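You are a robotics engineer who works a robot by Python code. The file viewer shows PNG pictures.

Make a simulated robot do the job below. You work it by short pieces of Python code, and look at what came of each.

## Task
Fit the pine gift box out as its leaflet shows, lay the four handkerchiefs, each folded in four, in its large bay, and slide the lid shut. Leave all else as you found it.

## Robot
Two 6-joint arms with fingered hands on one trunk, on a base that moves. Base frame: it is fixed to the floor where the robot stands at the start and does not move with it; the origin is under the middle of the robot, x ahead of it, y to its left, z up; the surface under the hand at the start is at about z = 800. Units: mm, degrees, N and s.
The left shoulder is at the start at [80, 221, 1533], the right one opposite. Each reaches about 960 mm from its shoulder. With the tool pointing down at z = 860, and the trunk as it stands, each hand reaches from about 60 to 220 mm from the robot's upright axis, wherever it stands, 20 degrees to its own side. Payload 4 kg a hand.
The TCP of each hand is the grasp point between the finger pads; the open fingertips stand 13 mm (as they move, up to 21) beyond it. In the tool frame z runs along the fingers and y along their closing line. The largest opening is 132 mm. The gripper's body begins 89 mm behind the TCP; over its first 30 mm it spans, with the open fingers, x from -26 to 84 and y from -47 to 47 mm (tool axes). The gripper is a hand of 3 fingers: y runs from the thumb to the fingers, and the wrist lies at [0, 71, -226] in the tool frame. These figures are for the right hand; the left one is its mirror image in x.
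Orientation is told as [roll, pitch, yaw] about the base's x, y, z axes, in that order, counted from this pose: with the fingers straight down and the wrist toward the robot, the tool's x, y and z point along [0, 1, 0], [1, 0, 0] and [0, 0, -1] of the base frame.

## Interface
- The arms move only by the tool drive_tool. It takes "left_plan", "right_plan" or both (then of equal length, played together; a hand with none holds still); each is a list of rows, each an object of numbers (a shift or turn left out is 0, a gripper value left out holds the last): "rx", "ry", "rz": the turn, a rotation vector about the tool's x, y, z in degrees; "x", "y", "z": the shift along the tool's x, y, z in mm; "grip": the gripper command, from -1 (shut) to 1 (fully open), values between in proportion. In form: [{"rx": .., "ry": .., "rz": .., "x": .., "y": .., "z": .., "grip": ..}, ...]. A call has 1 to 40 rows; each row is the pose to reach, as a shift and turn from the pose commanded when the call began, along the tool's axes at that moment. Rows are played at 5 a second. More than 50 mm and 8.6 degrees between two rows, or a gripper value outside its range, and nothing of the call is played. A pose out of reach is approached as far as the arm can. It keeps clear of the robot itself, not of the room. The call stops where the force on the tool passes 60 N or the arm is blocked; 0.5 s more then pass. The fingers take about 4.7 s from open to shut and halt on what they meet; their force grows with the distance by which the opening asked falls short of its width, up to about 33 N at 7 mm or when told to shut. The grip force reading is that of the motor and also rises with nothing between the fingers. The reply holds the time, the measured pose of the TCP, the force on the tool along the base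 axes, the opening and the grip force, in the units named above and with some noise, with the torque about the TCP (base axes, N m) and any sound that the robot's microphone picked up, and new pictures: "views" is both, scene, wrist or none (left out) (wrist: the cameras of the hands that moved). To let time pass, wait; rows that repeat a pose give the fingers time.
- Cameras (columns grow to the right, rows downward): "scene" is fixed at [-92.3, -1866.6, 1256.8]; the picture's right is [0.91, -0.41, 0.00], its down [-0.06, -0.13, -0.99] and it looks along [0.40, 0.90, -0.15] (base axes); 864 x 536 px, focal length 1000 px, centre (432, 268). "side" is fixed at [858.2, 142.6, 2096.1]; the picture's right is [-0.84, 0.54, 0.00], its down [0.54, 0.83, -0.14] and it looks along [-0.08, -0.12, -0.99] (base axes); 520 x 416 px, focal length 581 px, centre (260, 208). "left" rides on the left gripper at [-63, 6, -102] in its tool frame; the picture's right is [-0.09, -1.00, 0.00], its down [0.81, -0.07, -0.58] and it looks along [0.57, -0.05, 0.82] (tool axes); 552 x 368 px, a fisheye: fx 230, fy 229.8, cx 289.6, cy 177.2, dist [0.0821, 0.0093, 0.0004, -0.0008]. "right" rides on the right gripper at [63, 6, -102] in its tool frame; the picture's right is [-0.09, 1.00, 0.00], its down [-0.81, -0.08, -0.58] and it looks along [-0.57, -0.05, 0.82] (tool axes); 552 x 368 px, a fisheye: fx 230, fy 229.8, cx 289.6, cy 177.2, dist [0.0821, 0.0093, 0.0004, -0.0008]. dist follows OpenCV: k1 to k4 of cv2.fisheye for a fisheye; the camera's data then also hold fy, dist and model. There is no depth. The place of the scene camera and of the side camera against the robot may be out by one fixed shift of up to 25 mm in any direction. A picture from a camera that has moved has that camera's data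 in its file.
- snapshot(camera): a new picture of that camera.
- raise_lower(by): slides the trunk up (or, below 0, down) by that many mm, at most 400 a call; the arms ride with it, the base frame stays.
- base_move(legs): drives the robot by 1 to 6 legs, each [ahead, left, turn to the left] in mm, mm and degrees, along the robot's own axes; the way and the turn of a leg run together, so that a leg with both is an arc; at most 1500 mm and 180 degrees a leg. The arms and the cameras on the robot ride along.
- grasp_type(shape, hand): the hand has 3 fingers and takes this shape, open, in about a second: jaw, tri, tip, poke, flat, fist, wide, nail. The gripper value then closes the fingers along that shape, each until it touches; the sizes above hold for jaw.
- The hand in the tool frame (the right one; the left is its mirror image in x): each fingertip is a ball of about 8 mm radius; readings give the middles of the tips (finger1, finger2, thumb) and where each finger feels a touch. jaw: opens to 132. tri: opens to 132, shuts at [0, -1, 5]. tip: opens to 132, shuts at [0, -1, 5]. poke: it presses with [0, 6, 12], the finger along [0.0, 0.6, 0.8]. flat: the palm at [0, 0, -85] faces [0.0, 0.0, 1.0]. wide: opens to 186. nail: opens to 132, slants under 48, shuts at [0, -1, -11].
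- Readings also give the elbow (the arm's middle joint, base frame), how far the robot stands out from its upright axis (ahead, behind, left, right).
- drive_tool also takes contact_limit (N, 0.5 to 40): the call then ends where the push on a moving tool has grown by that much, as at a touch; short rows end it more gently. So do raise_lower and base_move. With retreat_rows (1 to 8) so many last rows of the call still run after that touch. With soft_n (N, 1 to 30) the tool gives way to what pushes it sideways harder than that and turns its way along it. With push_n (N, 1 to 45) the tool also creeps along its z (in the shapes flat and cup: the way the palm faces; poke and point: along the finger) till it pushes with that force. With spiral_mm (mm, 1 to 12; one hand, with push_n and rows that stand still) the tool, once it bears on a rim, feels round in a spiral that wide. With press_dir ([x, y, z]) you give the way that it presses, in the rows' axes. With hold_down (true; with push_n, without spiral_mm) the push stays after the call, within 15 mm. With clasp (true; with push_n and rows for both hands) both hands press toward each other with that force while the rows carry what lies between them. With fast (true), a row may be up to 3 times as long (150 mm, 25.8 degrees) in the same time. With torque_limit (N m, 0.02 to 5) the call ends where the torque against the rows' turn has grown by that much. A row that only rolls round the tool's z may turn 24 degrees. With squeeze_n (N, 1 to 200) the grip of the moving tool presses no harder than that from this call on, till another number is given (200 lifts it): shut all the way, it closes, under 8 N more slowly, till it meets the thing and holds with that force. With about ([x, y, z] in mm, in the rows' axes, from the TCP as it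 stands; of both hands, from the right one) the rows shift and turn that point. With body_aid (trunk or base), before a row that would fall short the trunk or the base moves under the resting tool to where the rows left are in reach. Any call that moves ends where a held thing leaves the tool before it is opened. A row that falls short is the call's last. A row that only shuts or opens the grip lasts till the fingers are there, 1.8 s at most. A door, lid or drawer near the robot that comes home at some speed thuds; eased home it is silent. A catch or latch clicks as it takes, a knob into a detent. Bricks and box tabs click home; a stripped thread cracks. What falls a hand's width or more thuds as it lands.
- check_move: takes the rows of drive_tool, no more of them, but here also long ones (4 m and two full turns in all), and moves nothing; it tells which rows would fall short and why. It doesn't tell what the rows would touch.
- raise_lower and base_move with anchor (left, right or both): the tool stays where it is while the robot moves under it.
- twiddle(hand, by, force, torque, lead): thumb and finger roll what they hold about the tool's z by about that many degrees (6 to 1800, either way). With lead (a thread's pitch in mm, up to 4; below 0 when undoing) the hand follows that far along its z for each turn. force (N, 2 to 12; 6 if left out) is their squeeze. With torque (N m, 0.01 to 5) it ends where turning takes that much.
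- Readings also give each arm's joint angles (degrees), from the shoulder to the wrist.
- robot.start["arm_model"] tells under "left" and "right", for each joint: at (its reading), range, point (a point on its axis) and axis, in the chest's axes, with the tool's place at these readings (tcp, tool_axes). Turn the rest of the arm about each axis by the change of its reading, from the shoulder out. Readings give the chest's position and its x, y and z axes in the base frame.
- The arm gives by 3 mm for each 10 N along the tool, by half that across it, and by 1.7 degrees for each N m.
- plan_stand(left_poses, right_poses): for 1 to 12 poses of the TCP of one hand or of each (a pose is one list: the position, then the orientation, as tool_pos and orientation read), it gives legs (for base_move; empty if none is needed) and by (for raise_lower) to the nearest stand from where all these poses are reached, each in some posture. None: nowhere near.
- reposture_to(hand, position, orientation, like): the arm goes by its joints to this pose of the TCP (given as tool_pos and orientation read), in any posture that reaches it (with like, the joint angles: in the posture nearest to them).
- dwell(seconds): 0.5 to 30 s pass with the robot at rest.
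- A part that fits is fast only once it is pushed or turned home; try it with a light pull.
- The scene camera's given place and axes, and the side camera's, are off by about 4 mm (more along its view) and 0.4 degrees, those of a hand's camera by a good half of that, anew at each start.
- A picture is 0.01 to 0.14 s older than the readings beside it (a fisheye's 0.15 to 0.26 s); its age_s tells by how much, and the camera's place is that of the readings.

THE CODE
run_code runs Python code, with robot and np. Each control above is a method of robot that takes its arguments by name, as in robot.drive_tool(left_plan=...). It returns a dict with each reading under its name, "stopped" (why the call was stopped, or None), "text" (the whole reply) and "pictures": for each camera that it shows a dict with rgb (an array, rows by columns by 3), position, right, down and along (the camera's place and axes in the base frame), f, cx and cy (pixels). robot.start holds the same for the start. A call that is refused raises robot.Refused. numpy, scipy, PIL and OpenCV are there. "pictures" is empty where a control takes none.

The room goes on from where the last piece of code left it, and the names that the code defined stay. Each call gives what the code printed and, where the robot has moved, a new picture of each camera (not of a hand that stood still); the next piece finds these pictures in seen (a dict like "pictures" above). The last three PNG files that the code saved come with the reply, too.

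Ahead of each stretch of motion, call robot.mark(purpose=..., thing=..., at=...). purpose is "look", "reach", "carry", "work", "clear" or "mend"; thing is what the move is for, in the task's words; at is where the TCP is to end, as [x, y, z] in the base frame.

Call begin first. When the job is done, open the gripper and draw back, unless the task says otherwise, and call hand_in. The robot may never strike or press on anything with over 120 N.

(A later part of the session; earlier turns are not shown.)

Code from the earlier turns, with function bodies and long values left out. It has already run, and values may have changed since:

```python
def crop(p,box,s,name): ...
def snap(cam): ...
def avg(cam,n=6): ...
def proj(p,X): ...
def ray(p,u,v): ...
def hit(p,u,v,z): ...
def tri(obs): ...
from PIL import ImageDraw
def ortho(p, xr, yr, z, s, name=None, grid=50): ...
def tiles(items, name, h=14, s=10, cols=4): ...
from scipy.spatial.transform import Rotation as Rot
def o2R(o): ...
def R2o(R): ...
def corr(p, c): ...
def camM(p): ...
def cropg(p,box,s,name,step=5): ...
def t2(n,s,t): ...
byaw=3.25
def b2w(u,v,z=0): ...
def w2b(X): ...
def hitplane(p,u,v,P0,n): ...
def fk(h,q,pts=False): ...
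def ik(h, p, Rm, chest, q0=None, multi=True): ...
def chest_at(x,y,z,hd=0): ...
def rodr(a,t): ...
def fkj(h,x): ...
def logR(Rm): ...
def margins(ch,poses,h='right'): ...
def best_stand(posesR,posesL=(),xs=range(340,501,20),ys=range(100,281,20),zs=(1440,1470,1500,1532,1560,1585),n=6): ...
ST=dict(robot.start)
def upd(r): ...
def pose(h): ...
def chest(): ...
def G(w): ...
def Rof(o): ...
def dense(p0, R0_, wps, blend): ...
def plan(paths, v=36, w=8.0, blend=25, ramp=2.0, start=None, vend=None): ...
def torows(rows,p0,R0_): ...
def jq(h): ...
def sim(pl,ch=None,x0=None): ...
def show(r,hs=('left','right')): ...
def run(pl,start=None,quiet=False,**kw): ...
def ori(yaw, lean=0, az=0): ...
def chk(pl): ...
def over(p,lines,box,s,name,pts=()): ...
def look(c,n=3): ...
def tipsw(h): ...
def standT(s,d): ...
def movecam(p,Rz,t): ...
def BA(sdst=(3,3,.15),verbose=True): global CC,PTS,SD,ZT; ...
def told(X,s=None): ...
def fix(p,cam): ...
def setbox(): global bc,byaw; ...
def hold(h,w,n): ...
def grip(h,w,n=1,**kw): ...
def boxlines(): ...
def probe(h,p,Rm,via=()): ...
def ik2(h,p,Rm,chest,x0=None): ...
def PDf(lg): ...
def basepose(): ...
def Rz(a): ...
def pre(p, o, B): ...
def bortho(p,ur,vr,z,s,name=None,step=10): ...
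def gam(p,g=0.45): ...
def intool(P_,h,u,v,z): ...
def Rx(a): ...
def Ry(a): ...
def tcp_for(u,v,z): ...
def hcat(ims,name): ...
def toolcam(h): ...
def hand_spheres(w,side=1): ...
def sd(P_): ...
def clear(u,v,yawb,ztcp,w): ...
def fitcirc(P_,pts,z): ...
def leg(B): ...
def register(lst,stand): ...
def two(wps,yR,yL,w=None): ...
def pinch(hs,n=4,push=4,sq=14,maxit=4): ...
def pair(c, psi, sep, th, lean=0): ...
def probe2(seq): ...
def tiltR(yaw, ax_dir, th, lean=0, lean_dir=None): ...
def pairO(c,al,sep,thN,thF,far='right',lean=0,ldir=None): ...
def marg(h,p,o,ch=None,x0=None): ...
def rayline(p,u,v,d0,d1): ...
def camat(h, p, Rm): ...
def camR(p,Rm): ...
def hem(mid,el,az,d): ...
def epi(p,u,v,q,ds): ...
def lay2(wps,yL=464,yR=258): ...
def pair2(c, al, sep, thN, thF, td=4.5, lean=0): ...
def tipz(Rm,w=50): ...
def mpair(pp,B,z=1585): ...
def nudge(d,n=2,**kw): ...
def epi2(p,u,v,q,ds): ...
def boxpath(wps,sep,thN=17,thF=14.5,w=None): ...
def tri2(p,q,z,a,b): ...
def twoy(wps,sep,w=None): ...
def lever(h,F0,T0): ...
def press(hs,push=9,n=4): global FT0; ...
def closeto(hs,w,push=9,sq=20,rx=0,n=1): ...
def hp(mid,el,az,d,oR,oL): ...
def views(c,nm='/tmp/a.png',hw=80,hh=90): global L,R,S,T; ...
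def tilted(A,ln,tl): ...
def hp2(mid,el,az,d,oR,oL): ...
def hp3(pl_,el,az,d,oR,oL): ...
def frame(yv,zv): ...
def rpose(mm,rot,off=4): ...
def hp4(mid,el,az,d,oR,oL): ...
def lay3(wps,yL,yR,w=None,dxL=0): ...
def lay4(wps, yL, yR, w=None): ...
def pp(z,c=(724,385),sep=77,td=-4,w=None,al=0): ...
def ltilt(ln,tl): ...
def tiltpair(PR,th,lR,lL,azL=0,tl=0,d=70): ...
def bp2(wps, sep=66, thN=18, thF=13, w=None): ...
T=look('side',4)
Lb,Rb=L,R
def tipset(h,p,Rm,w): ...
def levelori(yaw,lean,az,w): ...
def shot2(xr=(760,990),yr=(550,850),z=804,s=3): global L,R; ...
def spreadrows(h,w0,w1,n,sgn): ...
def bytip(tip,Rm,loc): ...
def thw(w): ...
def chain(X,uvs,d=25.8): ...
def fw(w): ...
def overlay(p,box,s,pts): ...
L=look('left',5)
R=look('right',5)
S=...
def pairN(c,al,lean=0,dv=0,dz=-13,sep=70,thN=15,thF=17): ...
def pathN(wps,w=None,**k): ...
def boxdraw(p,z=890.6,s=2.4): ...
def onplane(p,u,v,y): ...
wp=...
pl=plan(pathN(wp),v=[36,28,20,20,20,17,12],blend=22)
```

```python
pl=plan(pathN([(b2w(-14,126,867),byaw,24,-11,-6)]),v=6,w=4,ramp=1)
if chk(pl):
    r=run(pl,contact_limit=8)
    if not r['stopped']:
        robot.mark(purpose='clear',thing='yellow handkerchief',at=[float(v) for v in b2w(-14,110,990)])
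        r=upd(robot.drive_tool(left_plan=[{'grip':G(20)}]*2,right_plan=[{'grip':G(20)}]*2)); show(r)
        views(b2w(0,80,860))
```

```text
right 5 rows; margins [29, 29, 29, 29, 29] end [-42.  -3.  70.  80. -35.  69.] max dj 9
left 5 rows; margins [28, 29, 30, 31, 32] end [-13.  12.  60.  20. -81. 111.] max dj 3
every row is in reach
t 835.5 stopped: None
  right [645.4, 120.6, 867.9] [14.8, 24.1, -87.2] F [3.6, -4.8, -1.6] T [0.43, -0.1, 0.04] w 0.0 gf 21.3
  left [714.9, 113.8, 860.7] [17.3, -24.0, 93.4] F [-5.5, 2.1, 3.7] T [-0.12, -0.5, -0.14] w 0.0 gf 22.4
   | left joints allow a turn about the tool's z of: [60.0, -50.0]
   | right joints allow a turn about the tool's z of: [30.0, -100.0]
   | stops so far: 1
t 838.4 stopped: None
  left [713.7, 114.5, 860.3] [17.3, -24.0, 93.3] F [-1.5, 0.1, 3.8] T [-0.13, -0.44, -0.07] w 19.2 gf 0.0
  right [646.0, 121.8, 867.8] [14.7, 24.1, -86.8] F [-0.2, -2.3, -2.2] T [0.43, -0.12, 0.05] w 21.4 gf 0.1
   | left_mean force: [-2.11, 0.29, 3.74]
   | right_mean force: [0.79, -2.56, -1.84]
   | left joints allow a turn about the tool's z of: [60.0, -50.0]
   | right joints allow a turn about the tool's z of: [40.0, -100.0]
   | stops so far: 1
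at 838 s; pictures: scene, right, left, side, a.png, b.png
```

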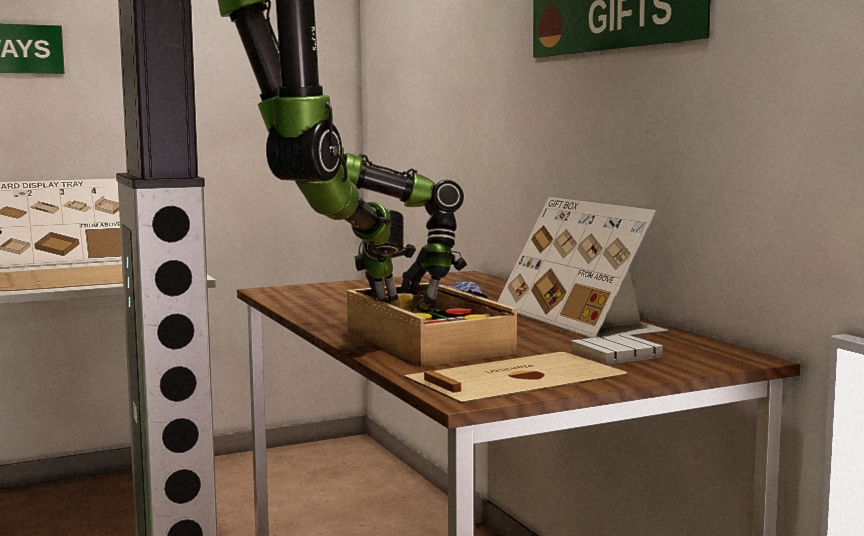

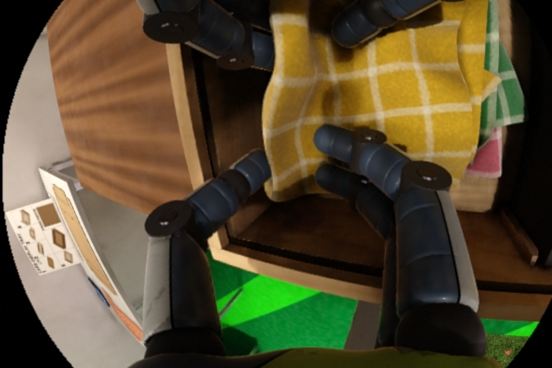

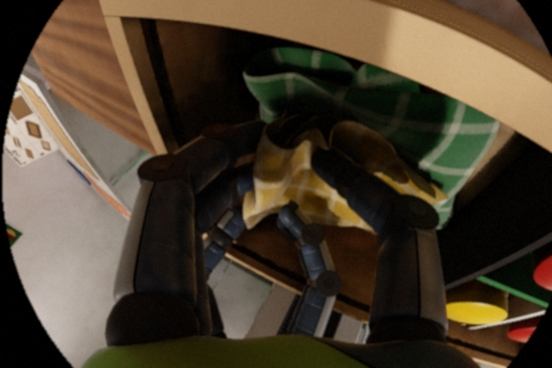

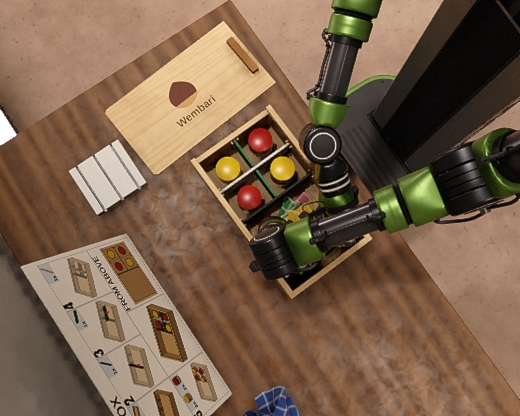

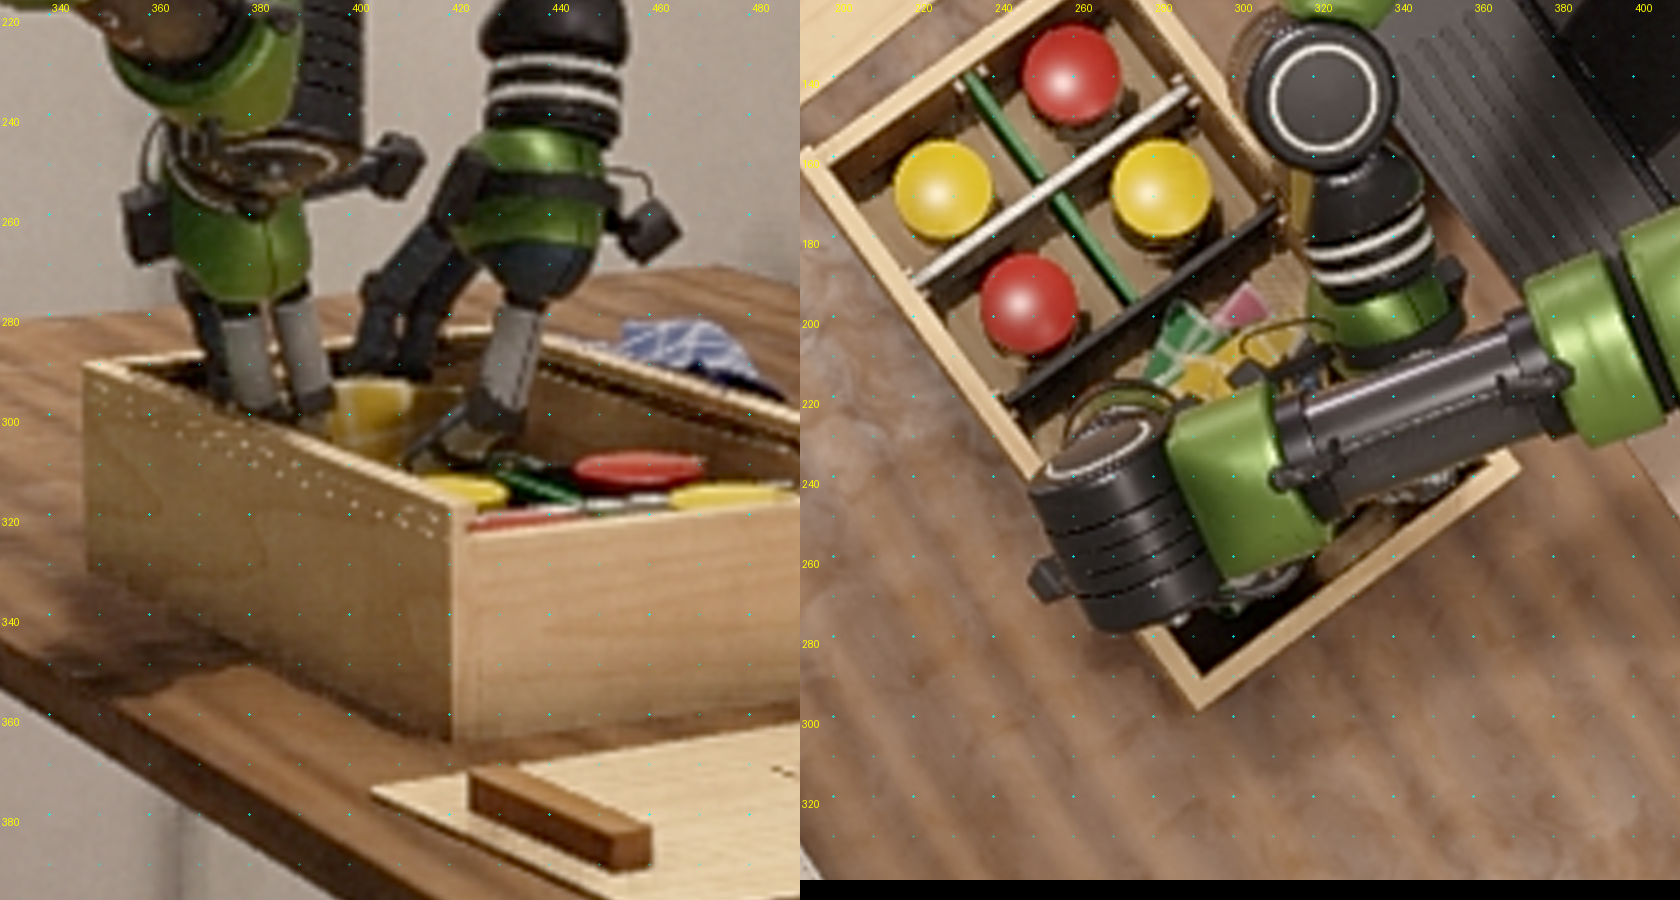

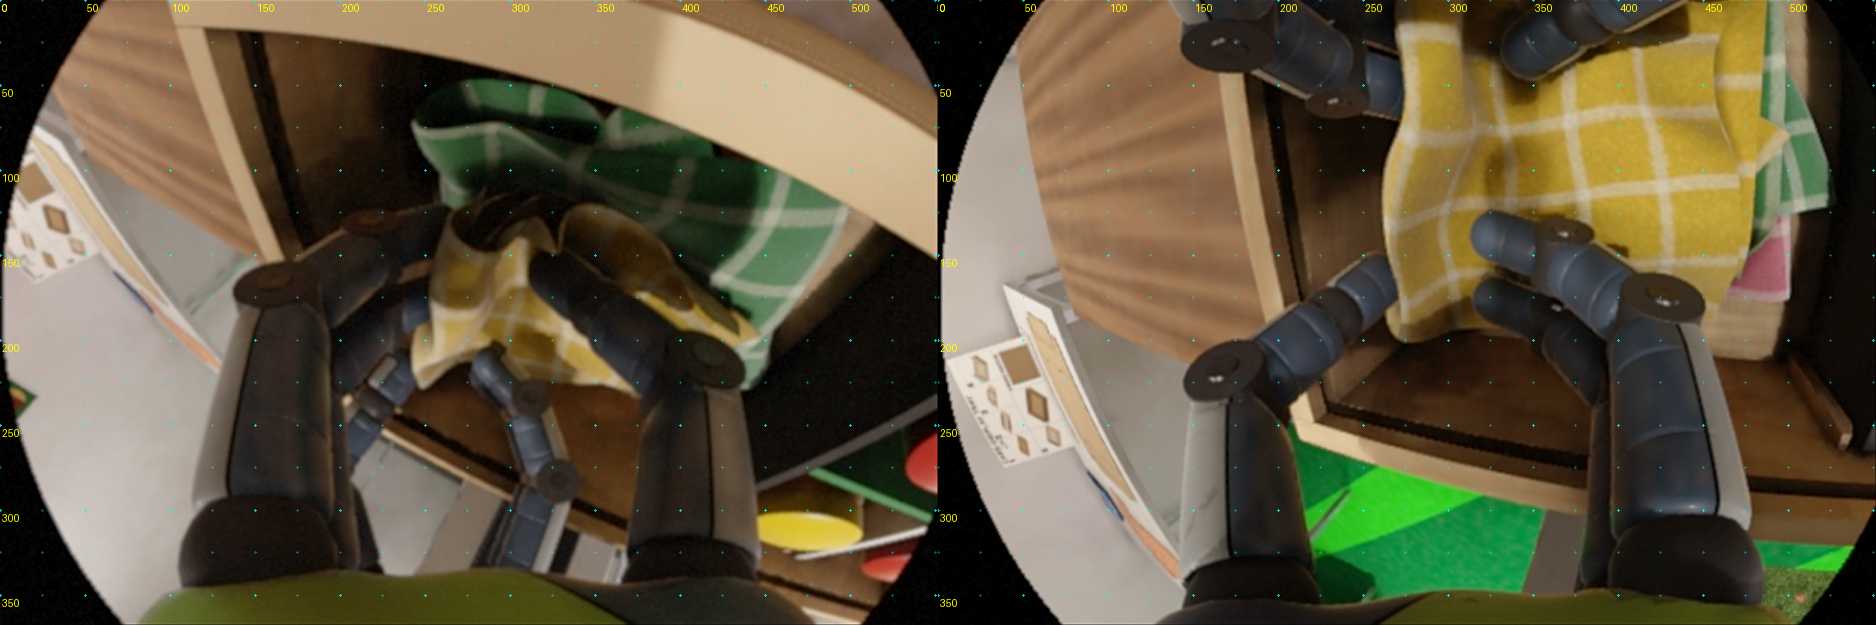

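```python
pl=plan(pathN([(b2w(-14,128,879),byaw,24,-4,-6),(b2w(-14,142,900),byaw,24,0,-4),(b2w(-14,160,935),byaw,15,0,0),(b2w(0,175,1010),byaw,0,0,0)],sep=76),v=[6,10,18,30],w=5,blend=10)
if chk(pl):
    r=run(pl)
    views(b2w(0,80,860))
    hcat([bortho(gam(T,0.7),(-110,110),(-30,190),845,2.8,None,20),bortho(gam(L,0.7),(-110,110),(-30,190),845,2.8,None,20),bortho(gam(R,0.7),(-110,110),(-30,190),845,2.8,None,20)],'/tmp/c.png')
```

```text
right 13 rows; margins [29, 28, 28, 27, 27, 27, 27, 28, 29, 31, 34, 37, 37] end [-56.   5.  93.  16. -59. 133.] max dj 13
left 13 rows; margins [32, 31, 30, 29, 27, 25, 22, 19, 15, 10, 6, 3, 2] end [   8.    7.   90.   42. -111.  103.] max dj 5
every row is in reach
t 841.4 stopped: None
  right [651.9, 169.9, 1009.6] [15.1, 0.1, -86.9] F [-0.9, -2.4, -1.2] T [0.35, -0.17, 0.03] w 21.4 gf 0.0
  left [732.0, 172.1, 1011.8] [16.7, 0.1, 93.3] F [-1.0, 0.6, 0.1] T [-0.11, -0.15, 0.05] w 19.2 gf 0.1
   | left joints allow a turn about the tool's z of: [0.0, -50.0]
   | right joints allow a turn about the tool's z of: [20.0, -50.0]
   | stops so far: 1
at 841 s; pictures: scene, right, left, side, a.png, b.png, c.png
```

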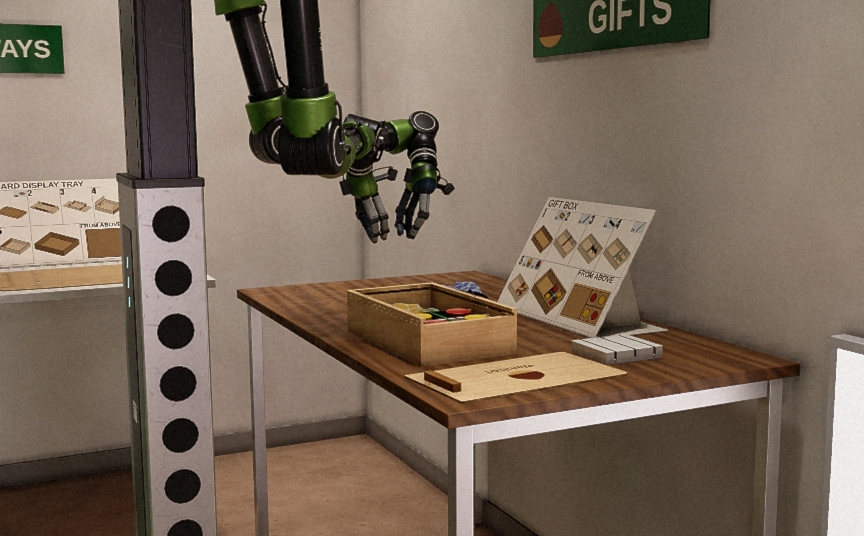

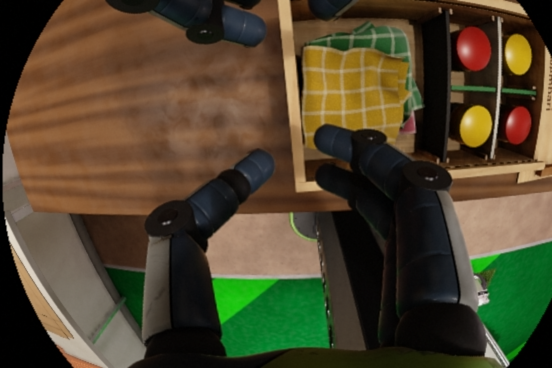

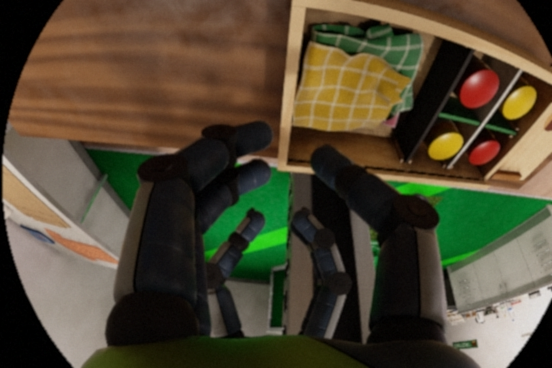

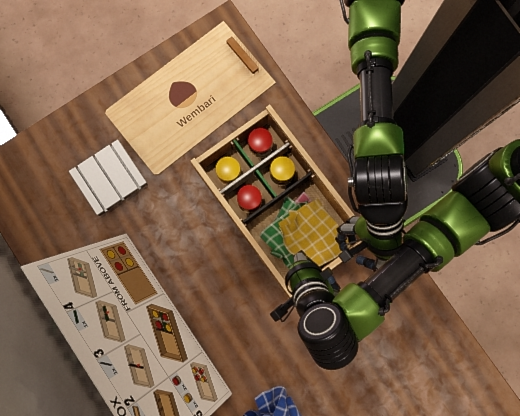

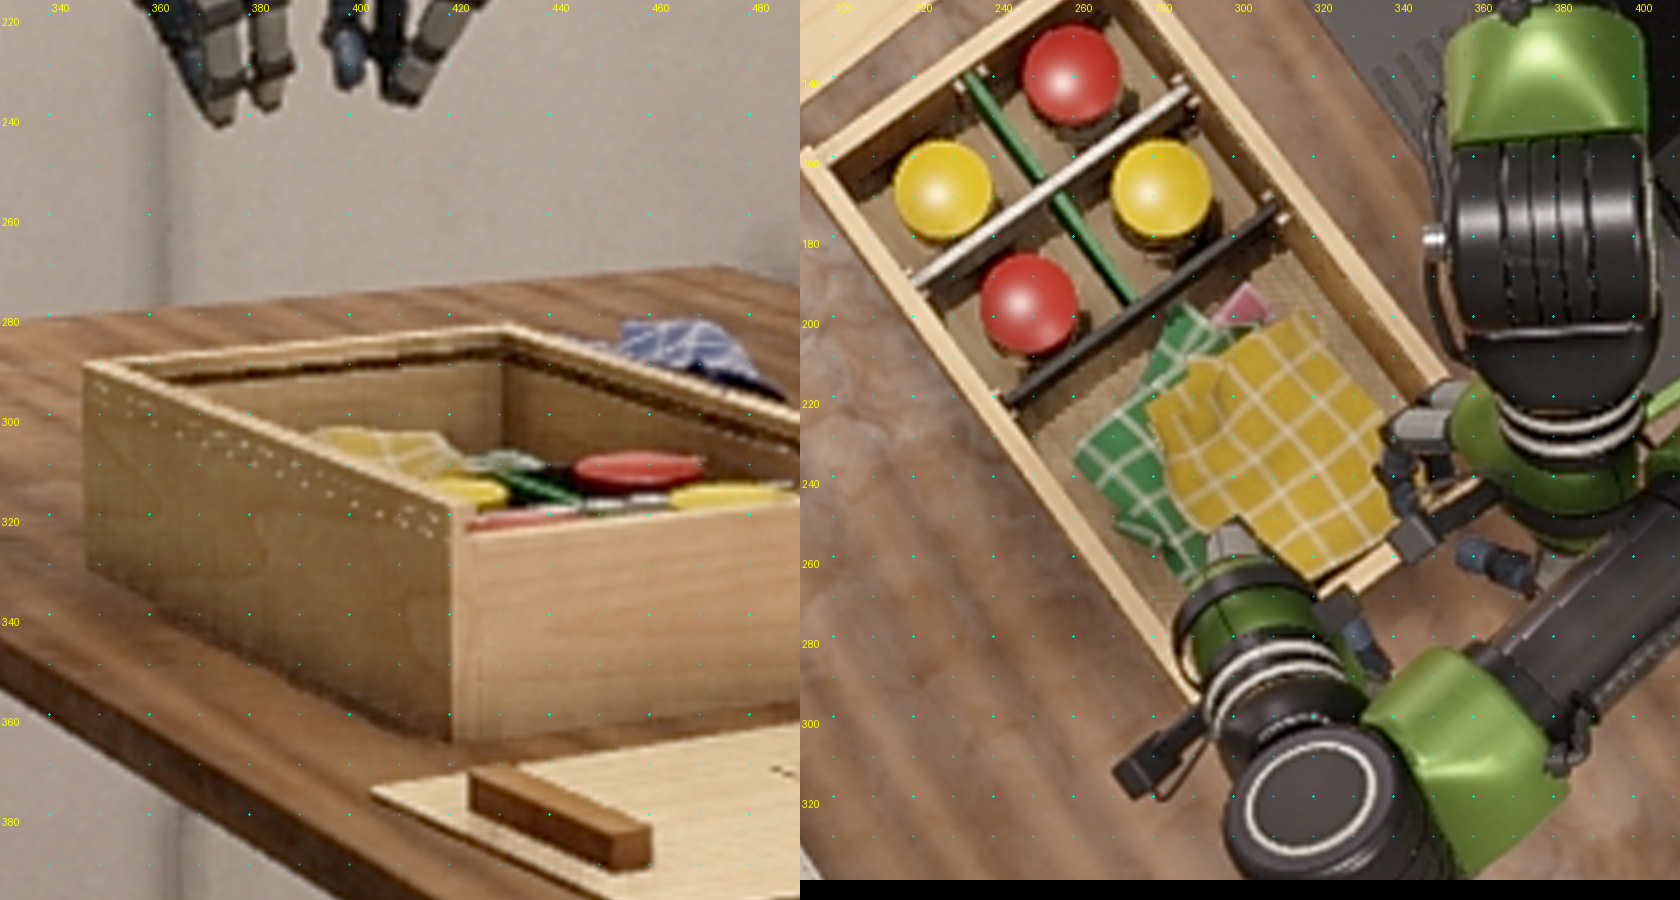

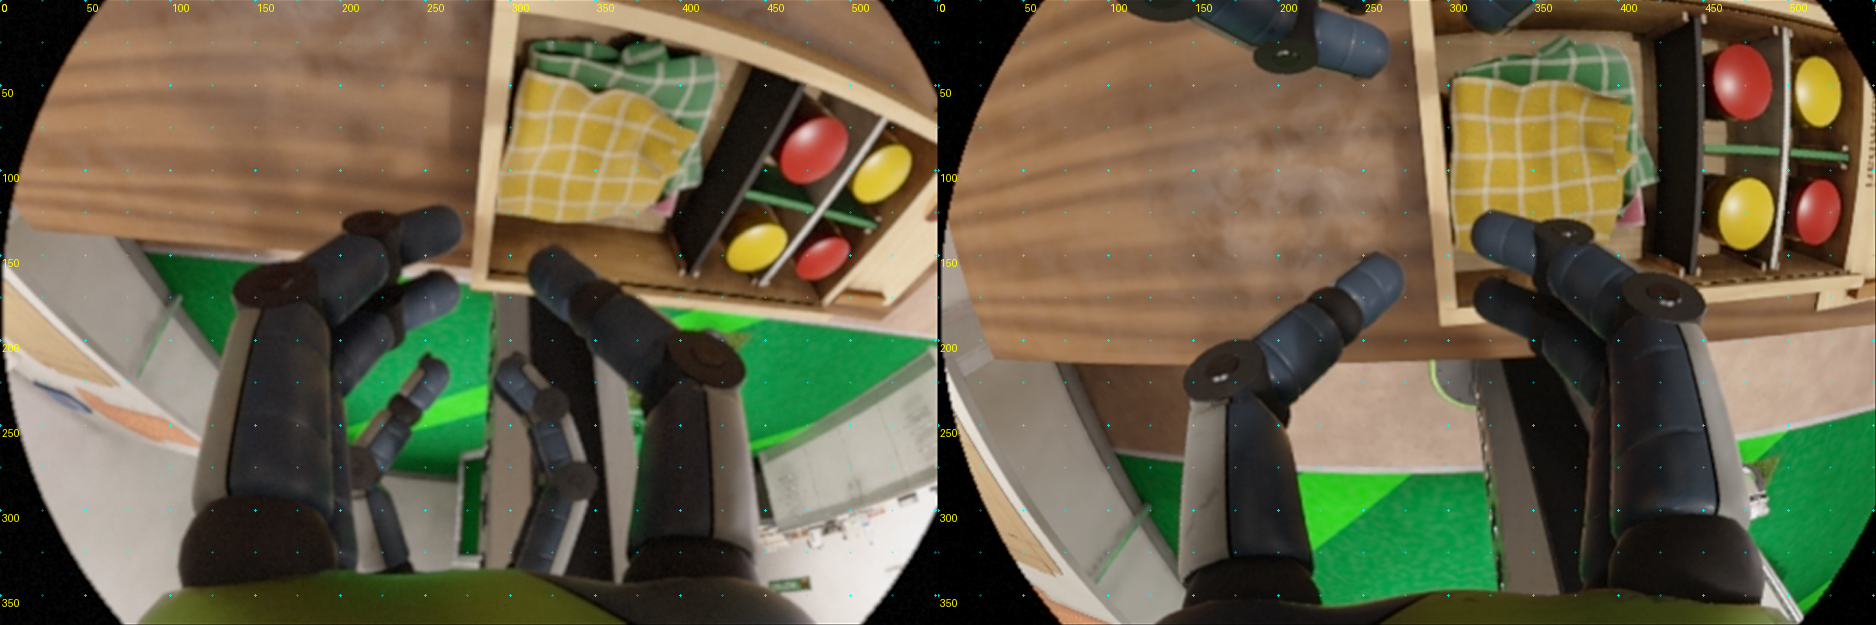

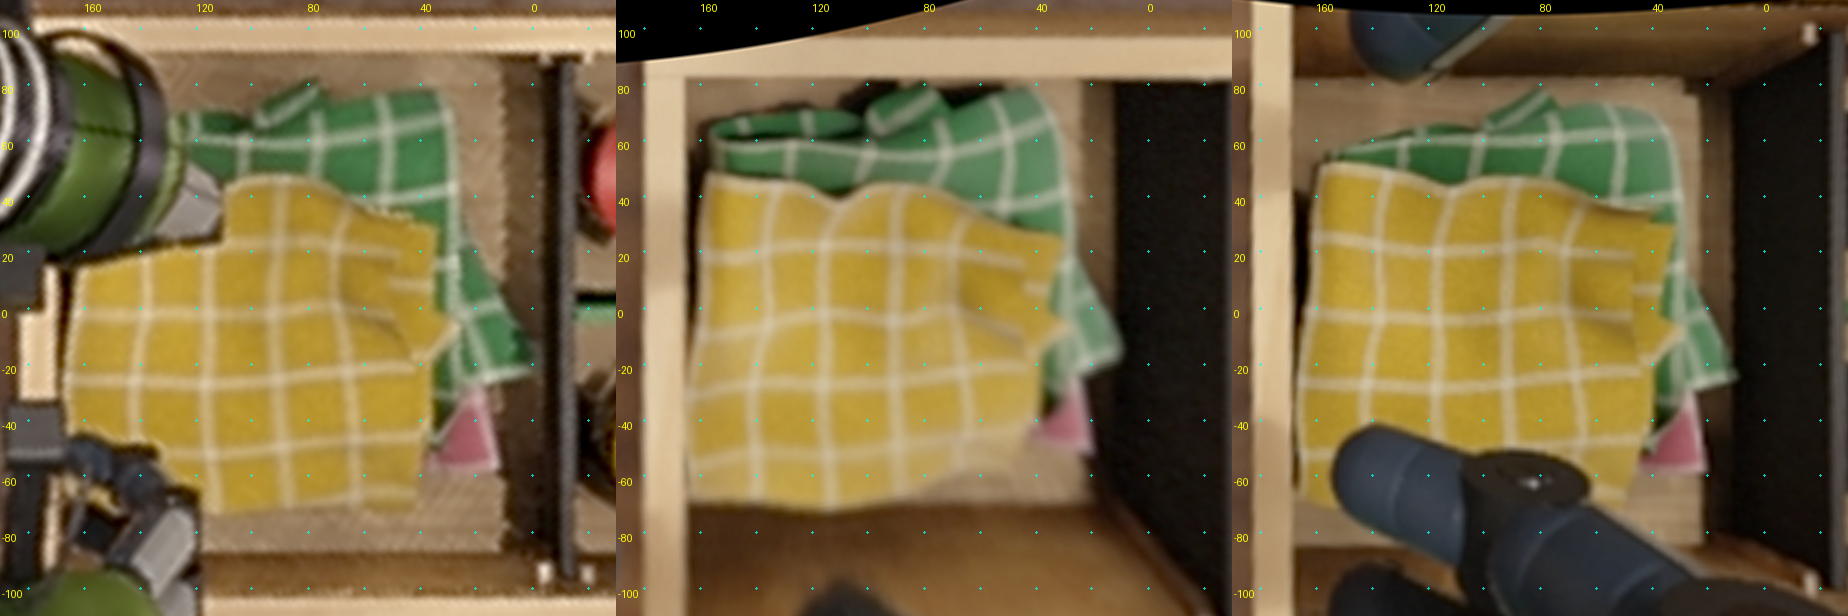

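```python
def stereo_h(p1,p2,u,v,zs=np.arange(812,885,1.0),half=14):
    best=[]
    for z in zs:
        a=np.asarray(bortho(p1,(u-half,u+half),(v-half,v+half),z,2,None,1000).convert('L'),float); b=np.asarray(bortho(p2,(u-half,u+half),(v-half,v+half),z,2,None,1000).convert('L'),float)
        a=a-a.mean(); b=b-b.mean(); best.append((a*b).sum()/np.sqrt((a*a).sum()*(b*b).sum()+1e-9))
    i=int(np.argmax(best)); return int(zs[i]),round(best[i],2)
for u in (30,0,-25): print(u,[stereo_h(L,R,u,v) for v in (148,120,92,66)])
print([stereo_h(L,T,-55,v) for v in (120,92,66)])
hcat([ortho(gam(Lb,0.6),(870,1080),(300,560),812,3.5,None,20),ortho(gam(Rb,0.6),(870,1080),(300,560),812,3.5,None,20)],'/tmp/a.png')
print(Lb['position'],Rb['position'])
```

```text
30 [(855, np.float64(0.9)), (854, np.float64(0.62)), (850, np.float64(0.59)), (848, np.float64(0.93))]
0 [(858, np.float64(0.79)), (843, np.float64(0.86)), (848, np.float64(0.88)), (845, np.float64(0.89))]
-25 [(847, np.float64(0.86)), (843, np.float64(0.92)), (844, np.float64(0.87)), (843, np.float64(0.89))]
[(858, np.float64(0.6)), (843, np.float64(0.75)), (874, np.float64(0.38))]
[ 884.25  547.56 1107.77] [1011.39  488.15 1135.67]
at 841 s; pictures: a.png
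```

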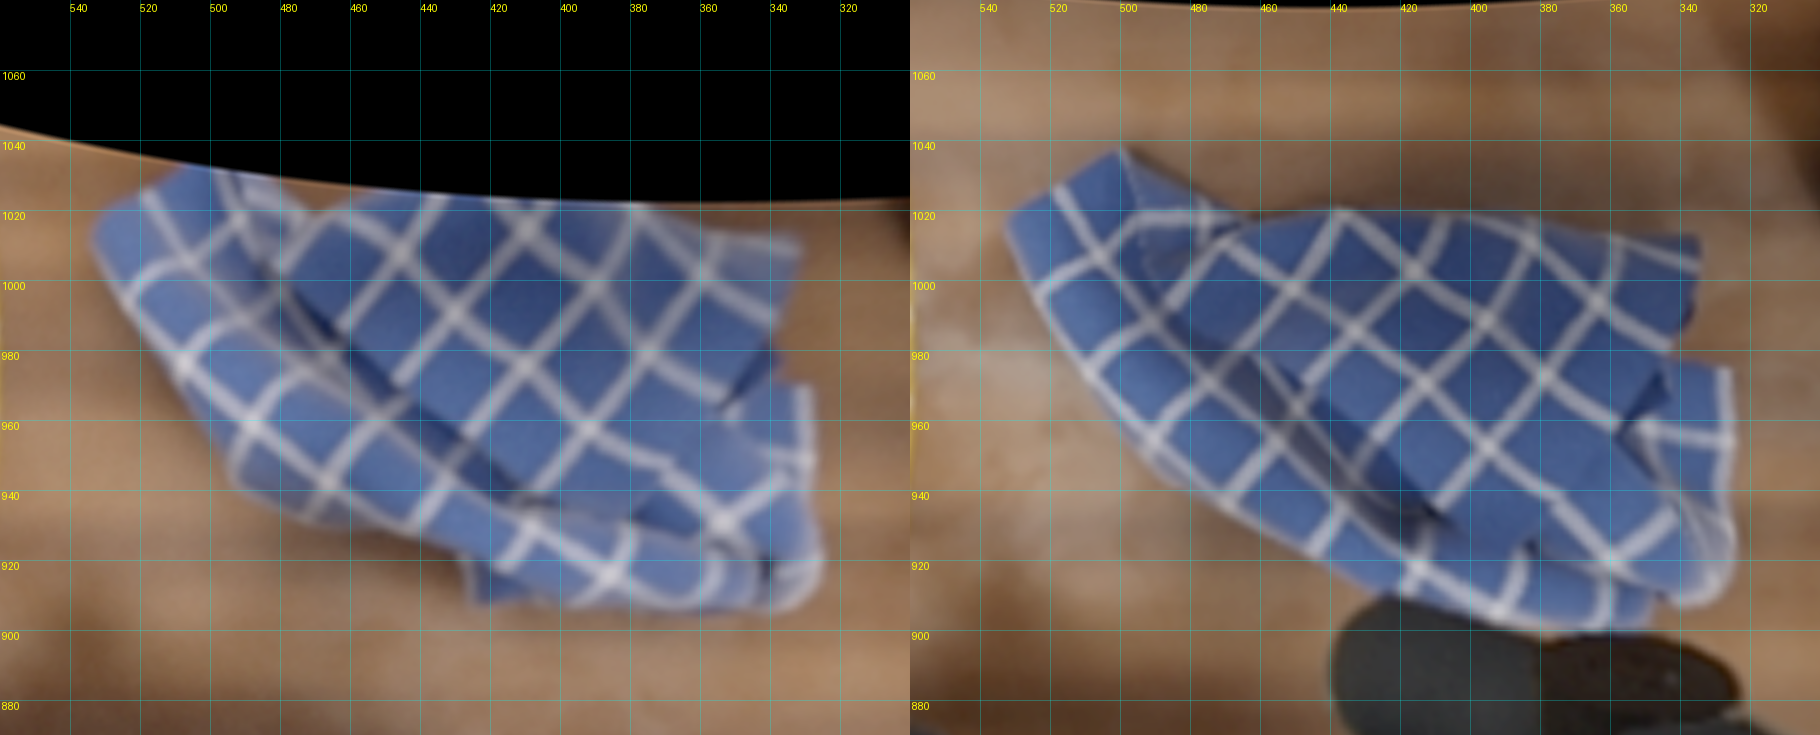

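```python
robot.mark(purpose='reach',thing='blue handkerchief',at=[960,335,815])
r=upd(robot.base_move(legs=[leg((478,410,0))])); show(r); print(basepose())
for cz in (1585,1540):
    ch=chest_at(*basepose()[:2],cz,0)
    print(cz,[marg('left',(1005,520,z),ori(yw,0,0),ch) for z in (815,930) for yw in (30,60,120,150)],[marg('right',(962,335,z),ori(yw,0,0),ch) for z in (815,930) for yw in (0,-45,-90,-135)])
pl=plan({'right':[((850,470,990),ori(-85,8,0),22),((935,350,945),ori(-80,0,0),22)],'left':[((950,580,990),ori(93,8,180),22),((975,520,945),ori(95,0,0),22)]},v=40)
if chk(pl):
    r=run(pl)
    L=look('left',5);R=look('right',5);T=look('side',5);S=look('scene',5)
    hcat([ortho(gam(L,0.6),(870,1080),(300,560),806,3.5,None,20),ortho(gam(R,0.6),(870,1080),(300,560),806,3.5,None,20)],'/tmp/a.png')
    hcat([cropg(gam(L,0.6),(0,0,552,368),1.7,None,25),cropg(gam(R,0.6),(0,0,552,368),1.7,None,25)],'/tmp/b.png')
```

```text
t 844.2 stopped: None
  left [921.7, 614.3, 1011.1] [16.9, 0.2, 93.6] F [-0.8, 0.5, 0.0] T [-0.08, -0.13, 0.06] w 19.2 gf 0.1
  right [841.5, 612.1, 1009.2] [15.1, 0.0, -86.6] F [-1.4, -1.3, -0.6] T [0.19, -0.25, -0.01] w 21.4 gf 0.1
   | stops so far: 1
[474.5 413.4   0.1]
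1585 [-99, -99, 44, 27, 3, 14, 37, 15] [-99, 22, 45, 36, -6, 7, 32, 29]
1540 [19, 27, 41, 20, -5, 8, 36, 12] [10, 20, 40, 33, -14, 1, 26, 25]
right 10 rows; margins [36, 33, 30, 27, 26, 27, 29, 28, 26, 25] end [-12.   3.  86.  40. -88.  91.] max dj 7
left 10 rows; margins [3, 5, 7, 10, 14, 18, 22, 27, 30, 31] end [ -7.   6.  83.  39. -82.  98.] max dj 4
every row is in reach
t 847.4 stopped: None
  right [934.2, 347.5, 945.1] [0.1, 0.4, -79.9] F [0.5, 1.0, 0.3] T [-0.18, 0.07, 0.01] w 22.7 gf 0.0
  left [973.8, 518.2, 944.5] [0.0, -0.3, 95.0] F [-0.5, 0.4, 0.6] T [-0.04, -0.06, 0.02] w 21.1 gf 0.0
   | left joints allow a turn about the tool's z of: [60.0, -60.0]
   | right joints allow a turn about the tool's z of: [70.0, -50.0]
   | stops so far: 1
at 847 s; pictures: scene, right, left, side, a.png, b.png
```

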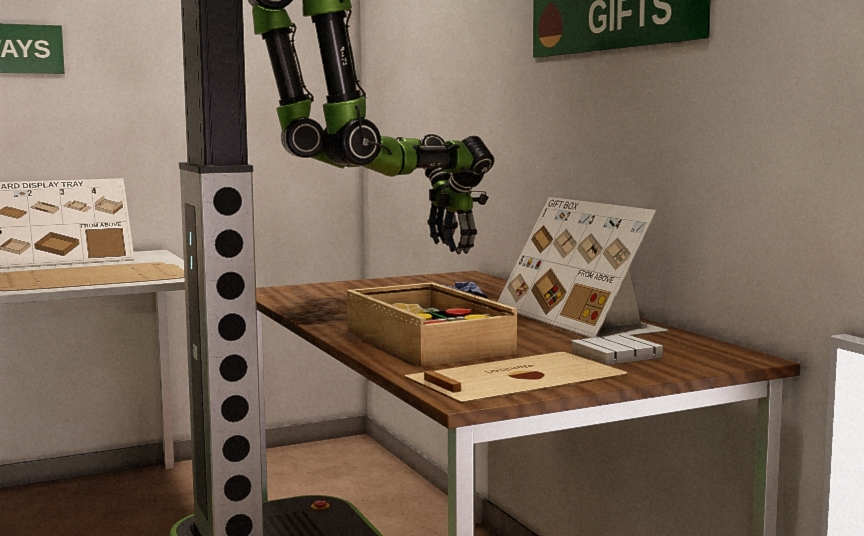

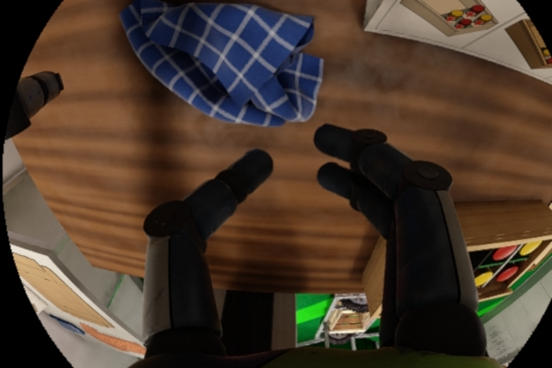

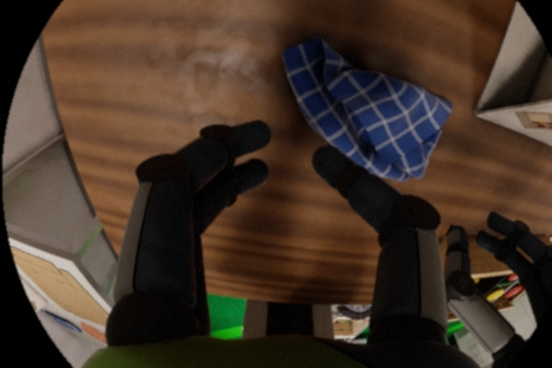

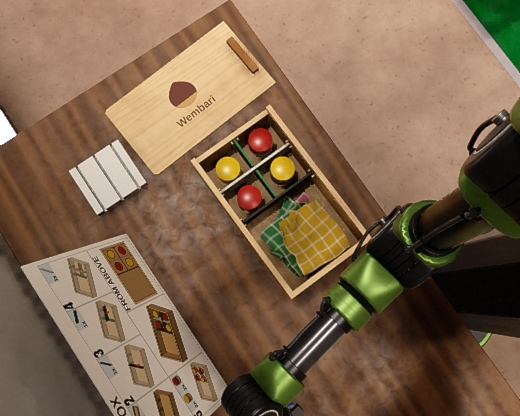

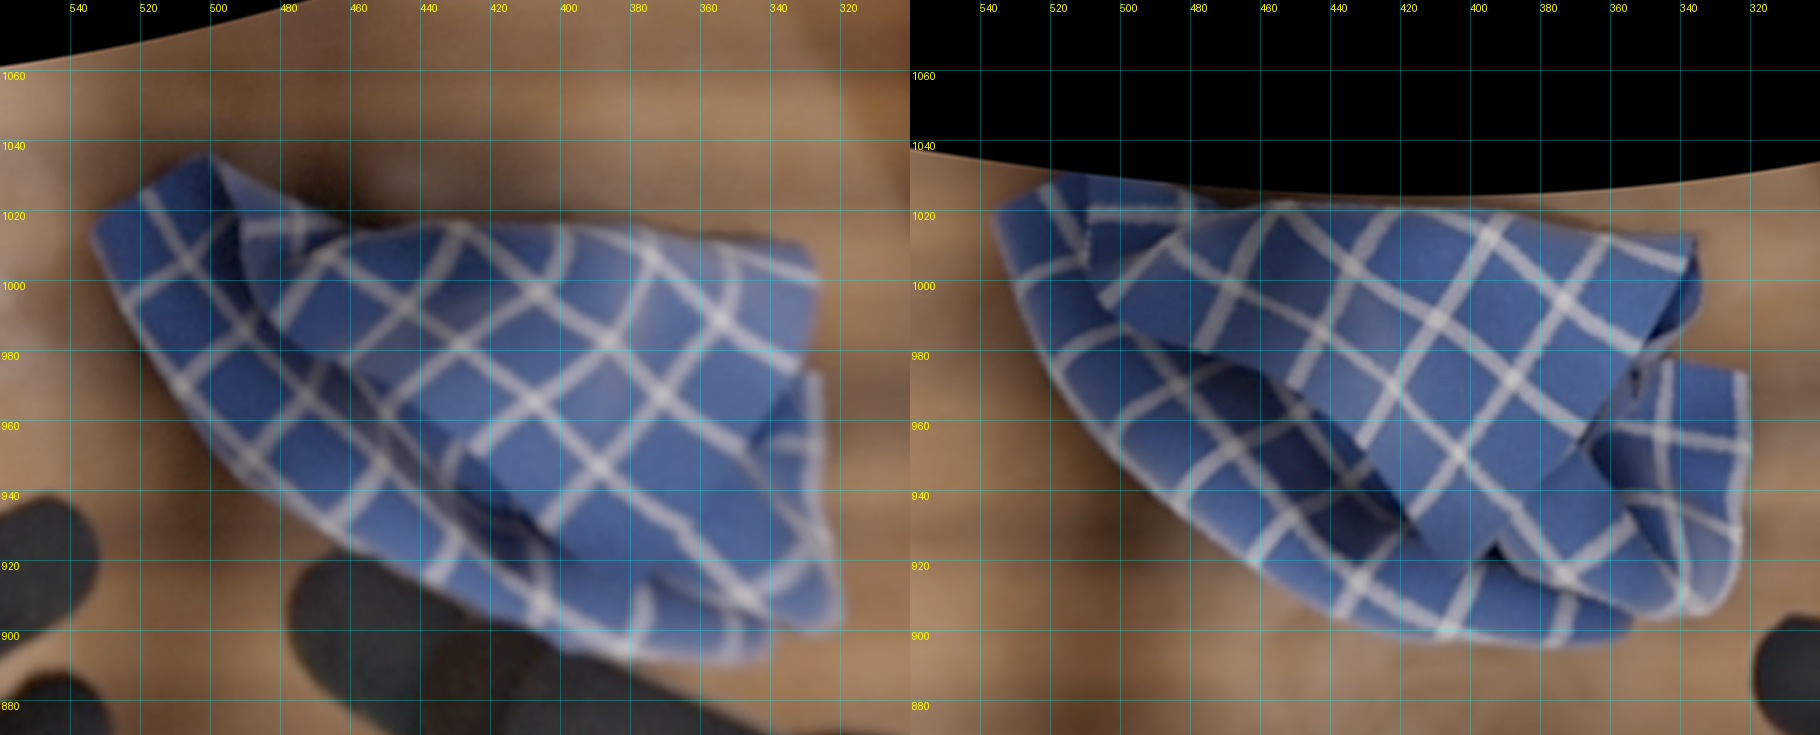

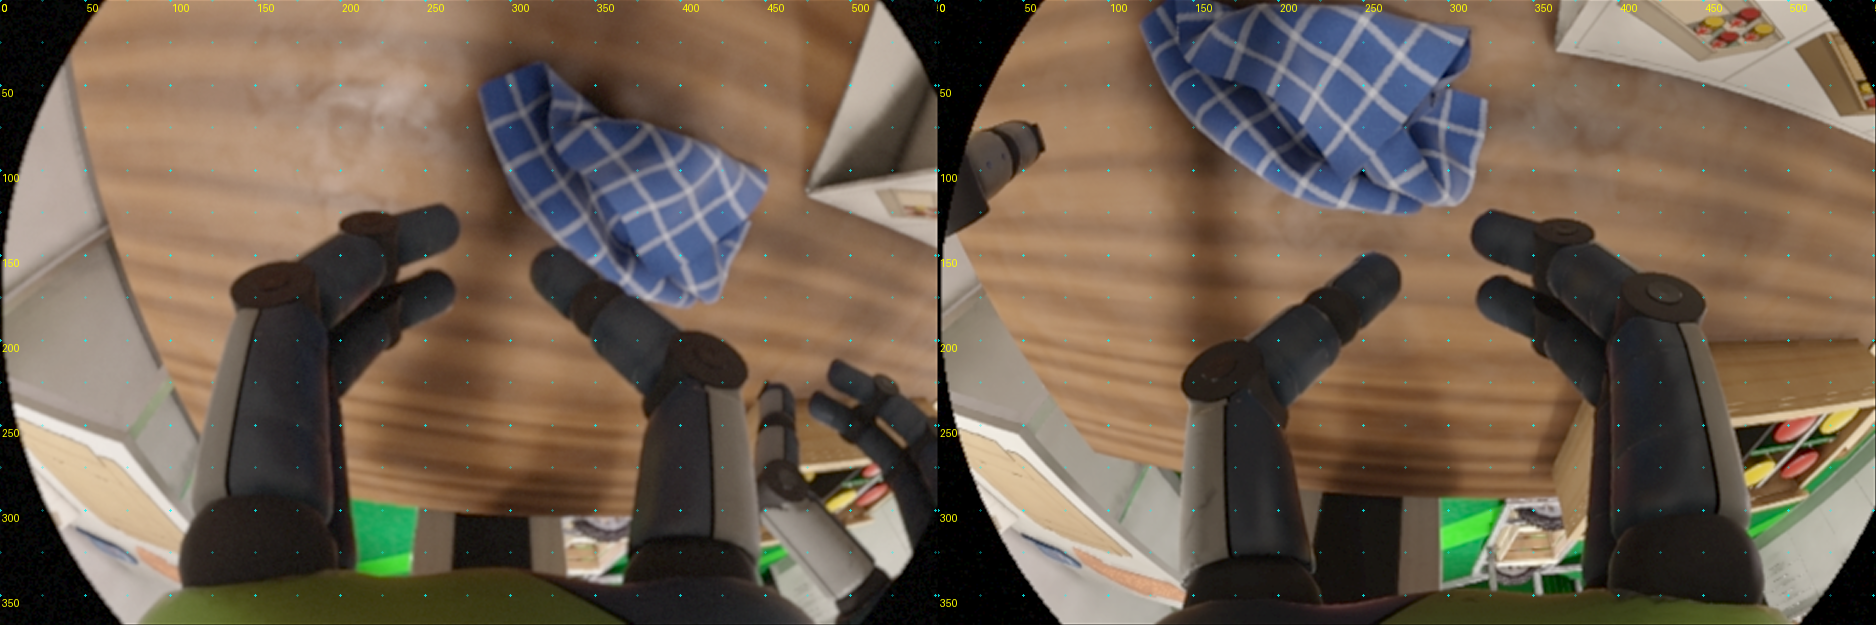

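```python
L=look('left',8);R=look('right',8)
cropg(gam(R,0.55),(110,0,340,135),8,'/tmp/a.png',10)
cropg(gam(L,0.55),(270,25,460,190),8,'/tmp/b.png',10)
print(L['position'],R['position'])
```

```text
[1034.64  528.49 1047.32] [ 997.01  354.65 1046.38]
at 847 s; pictures: a.png, b.png
```

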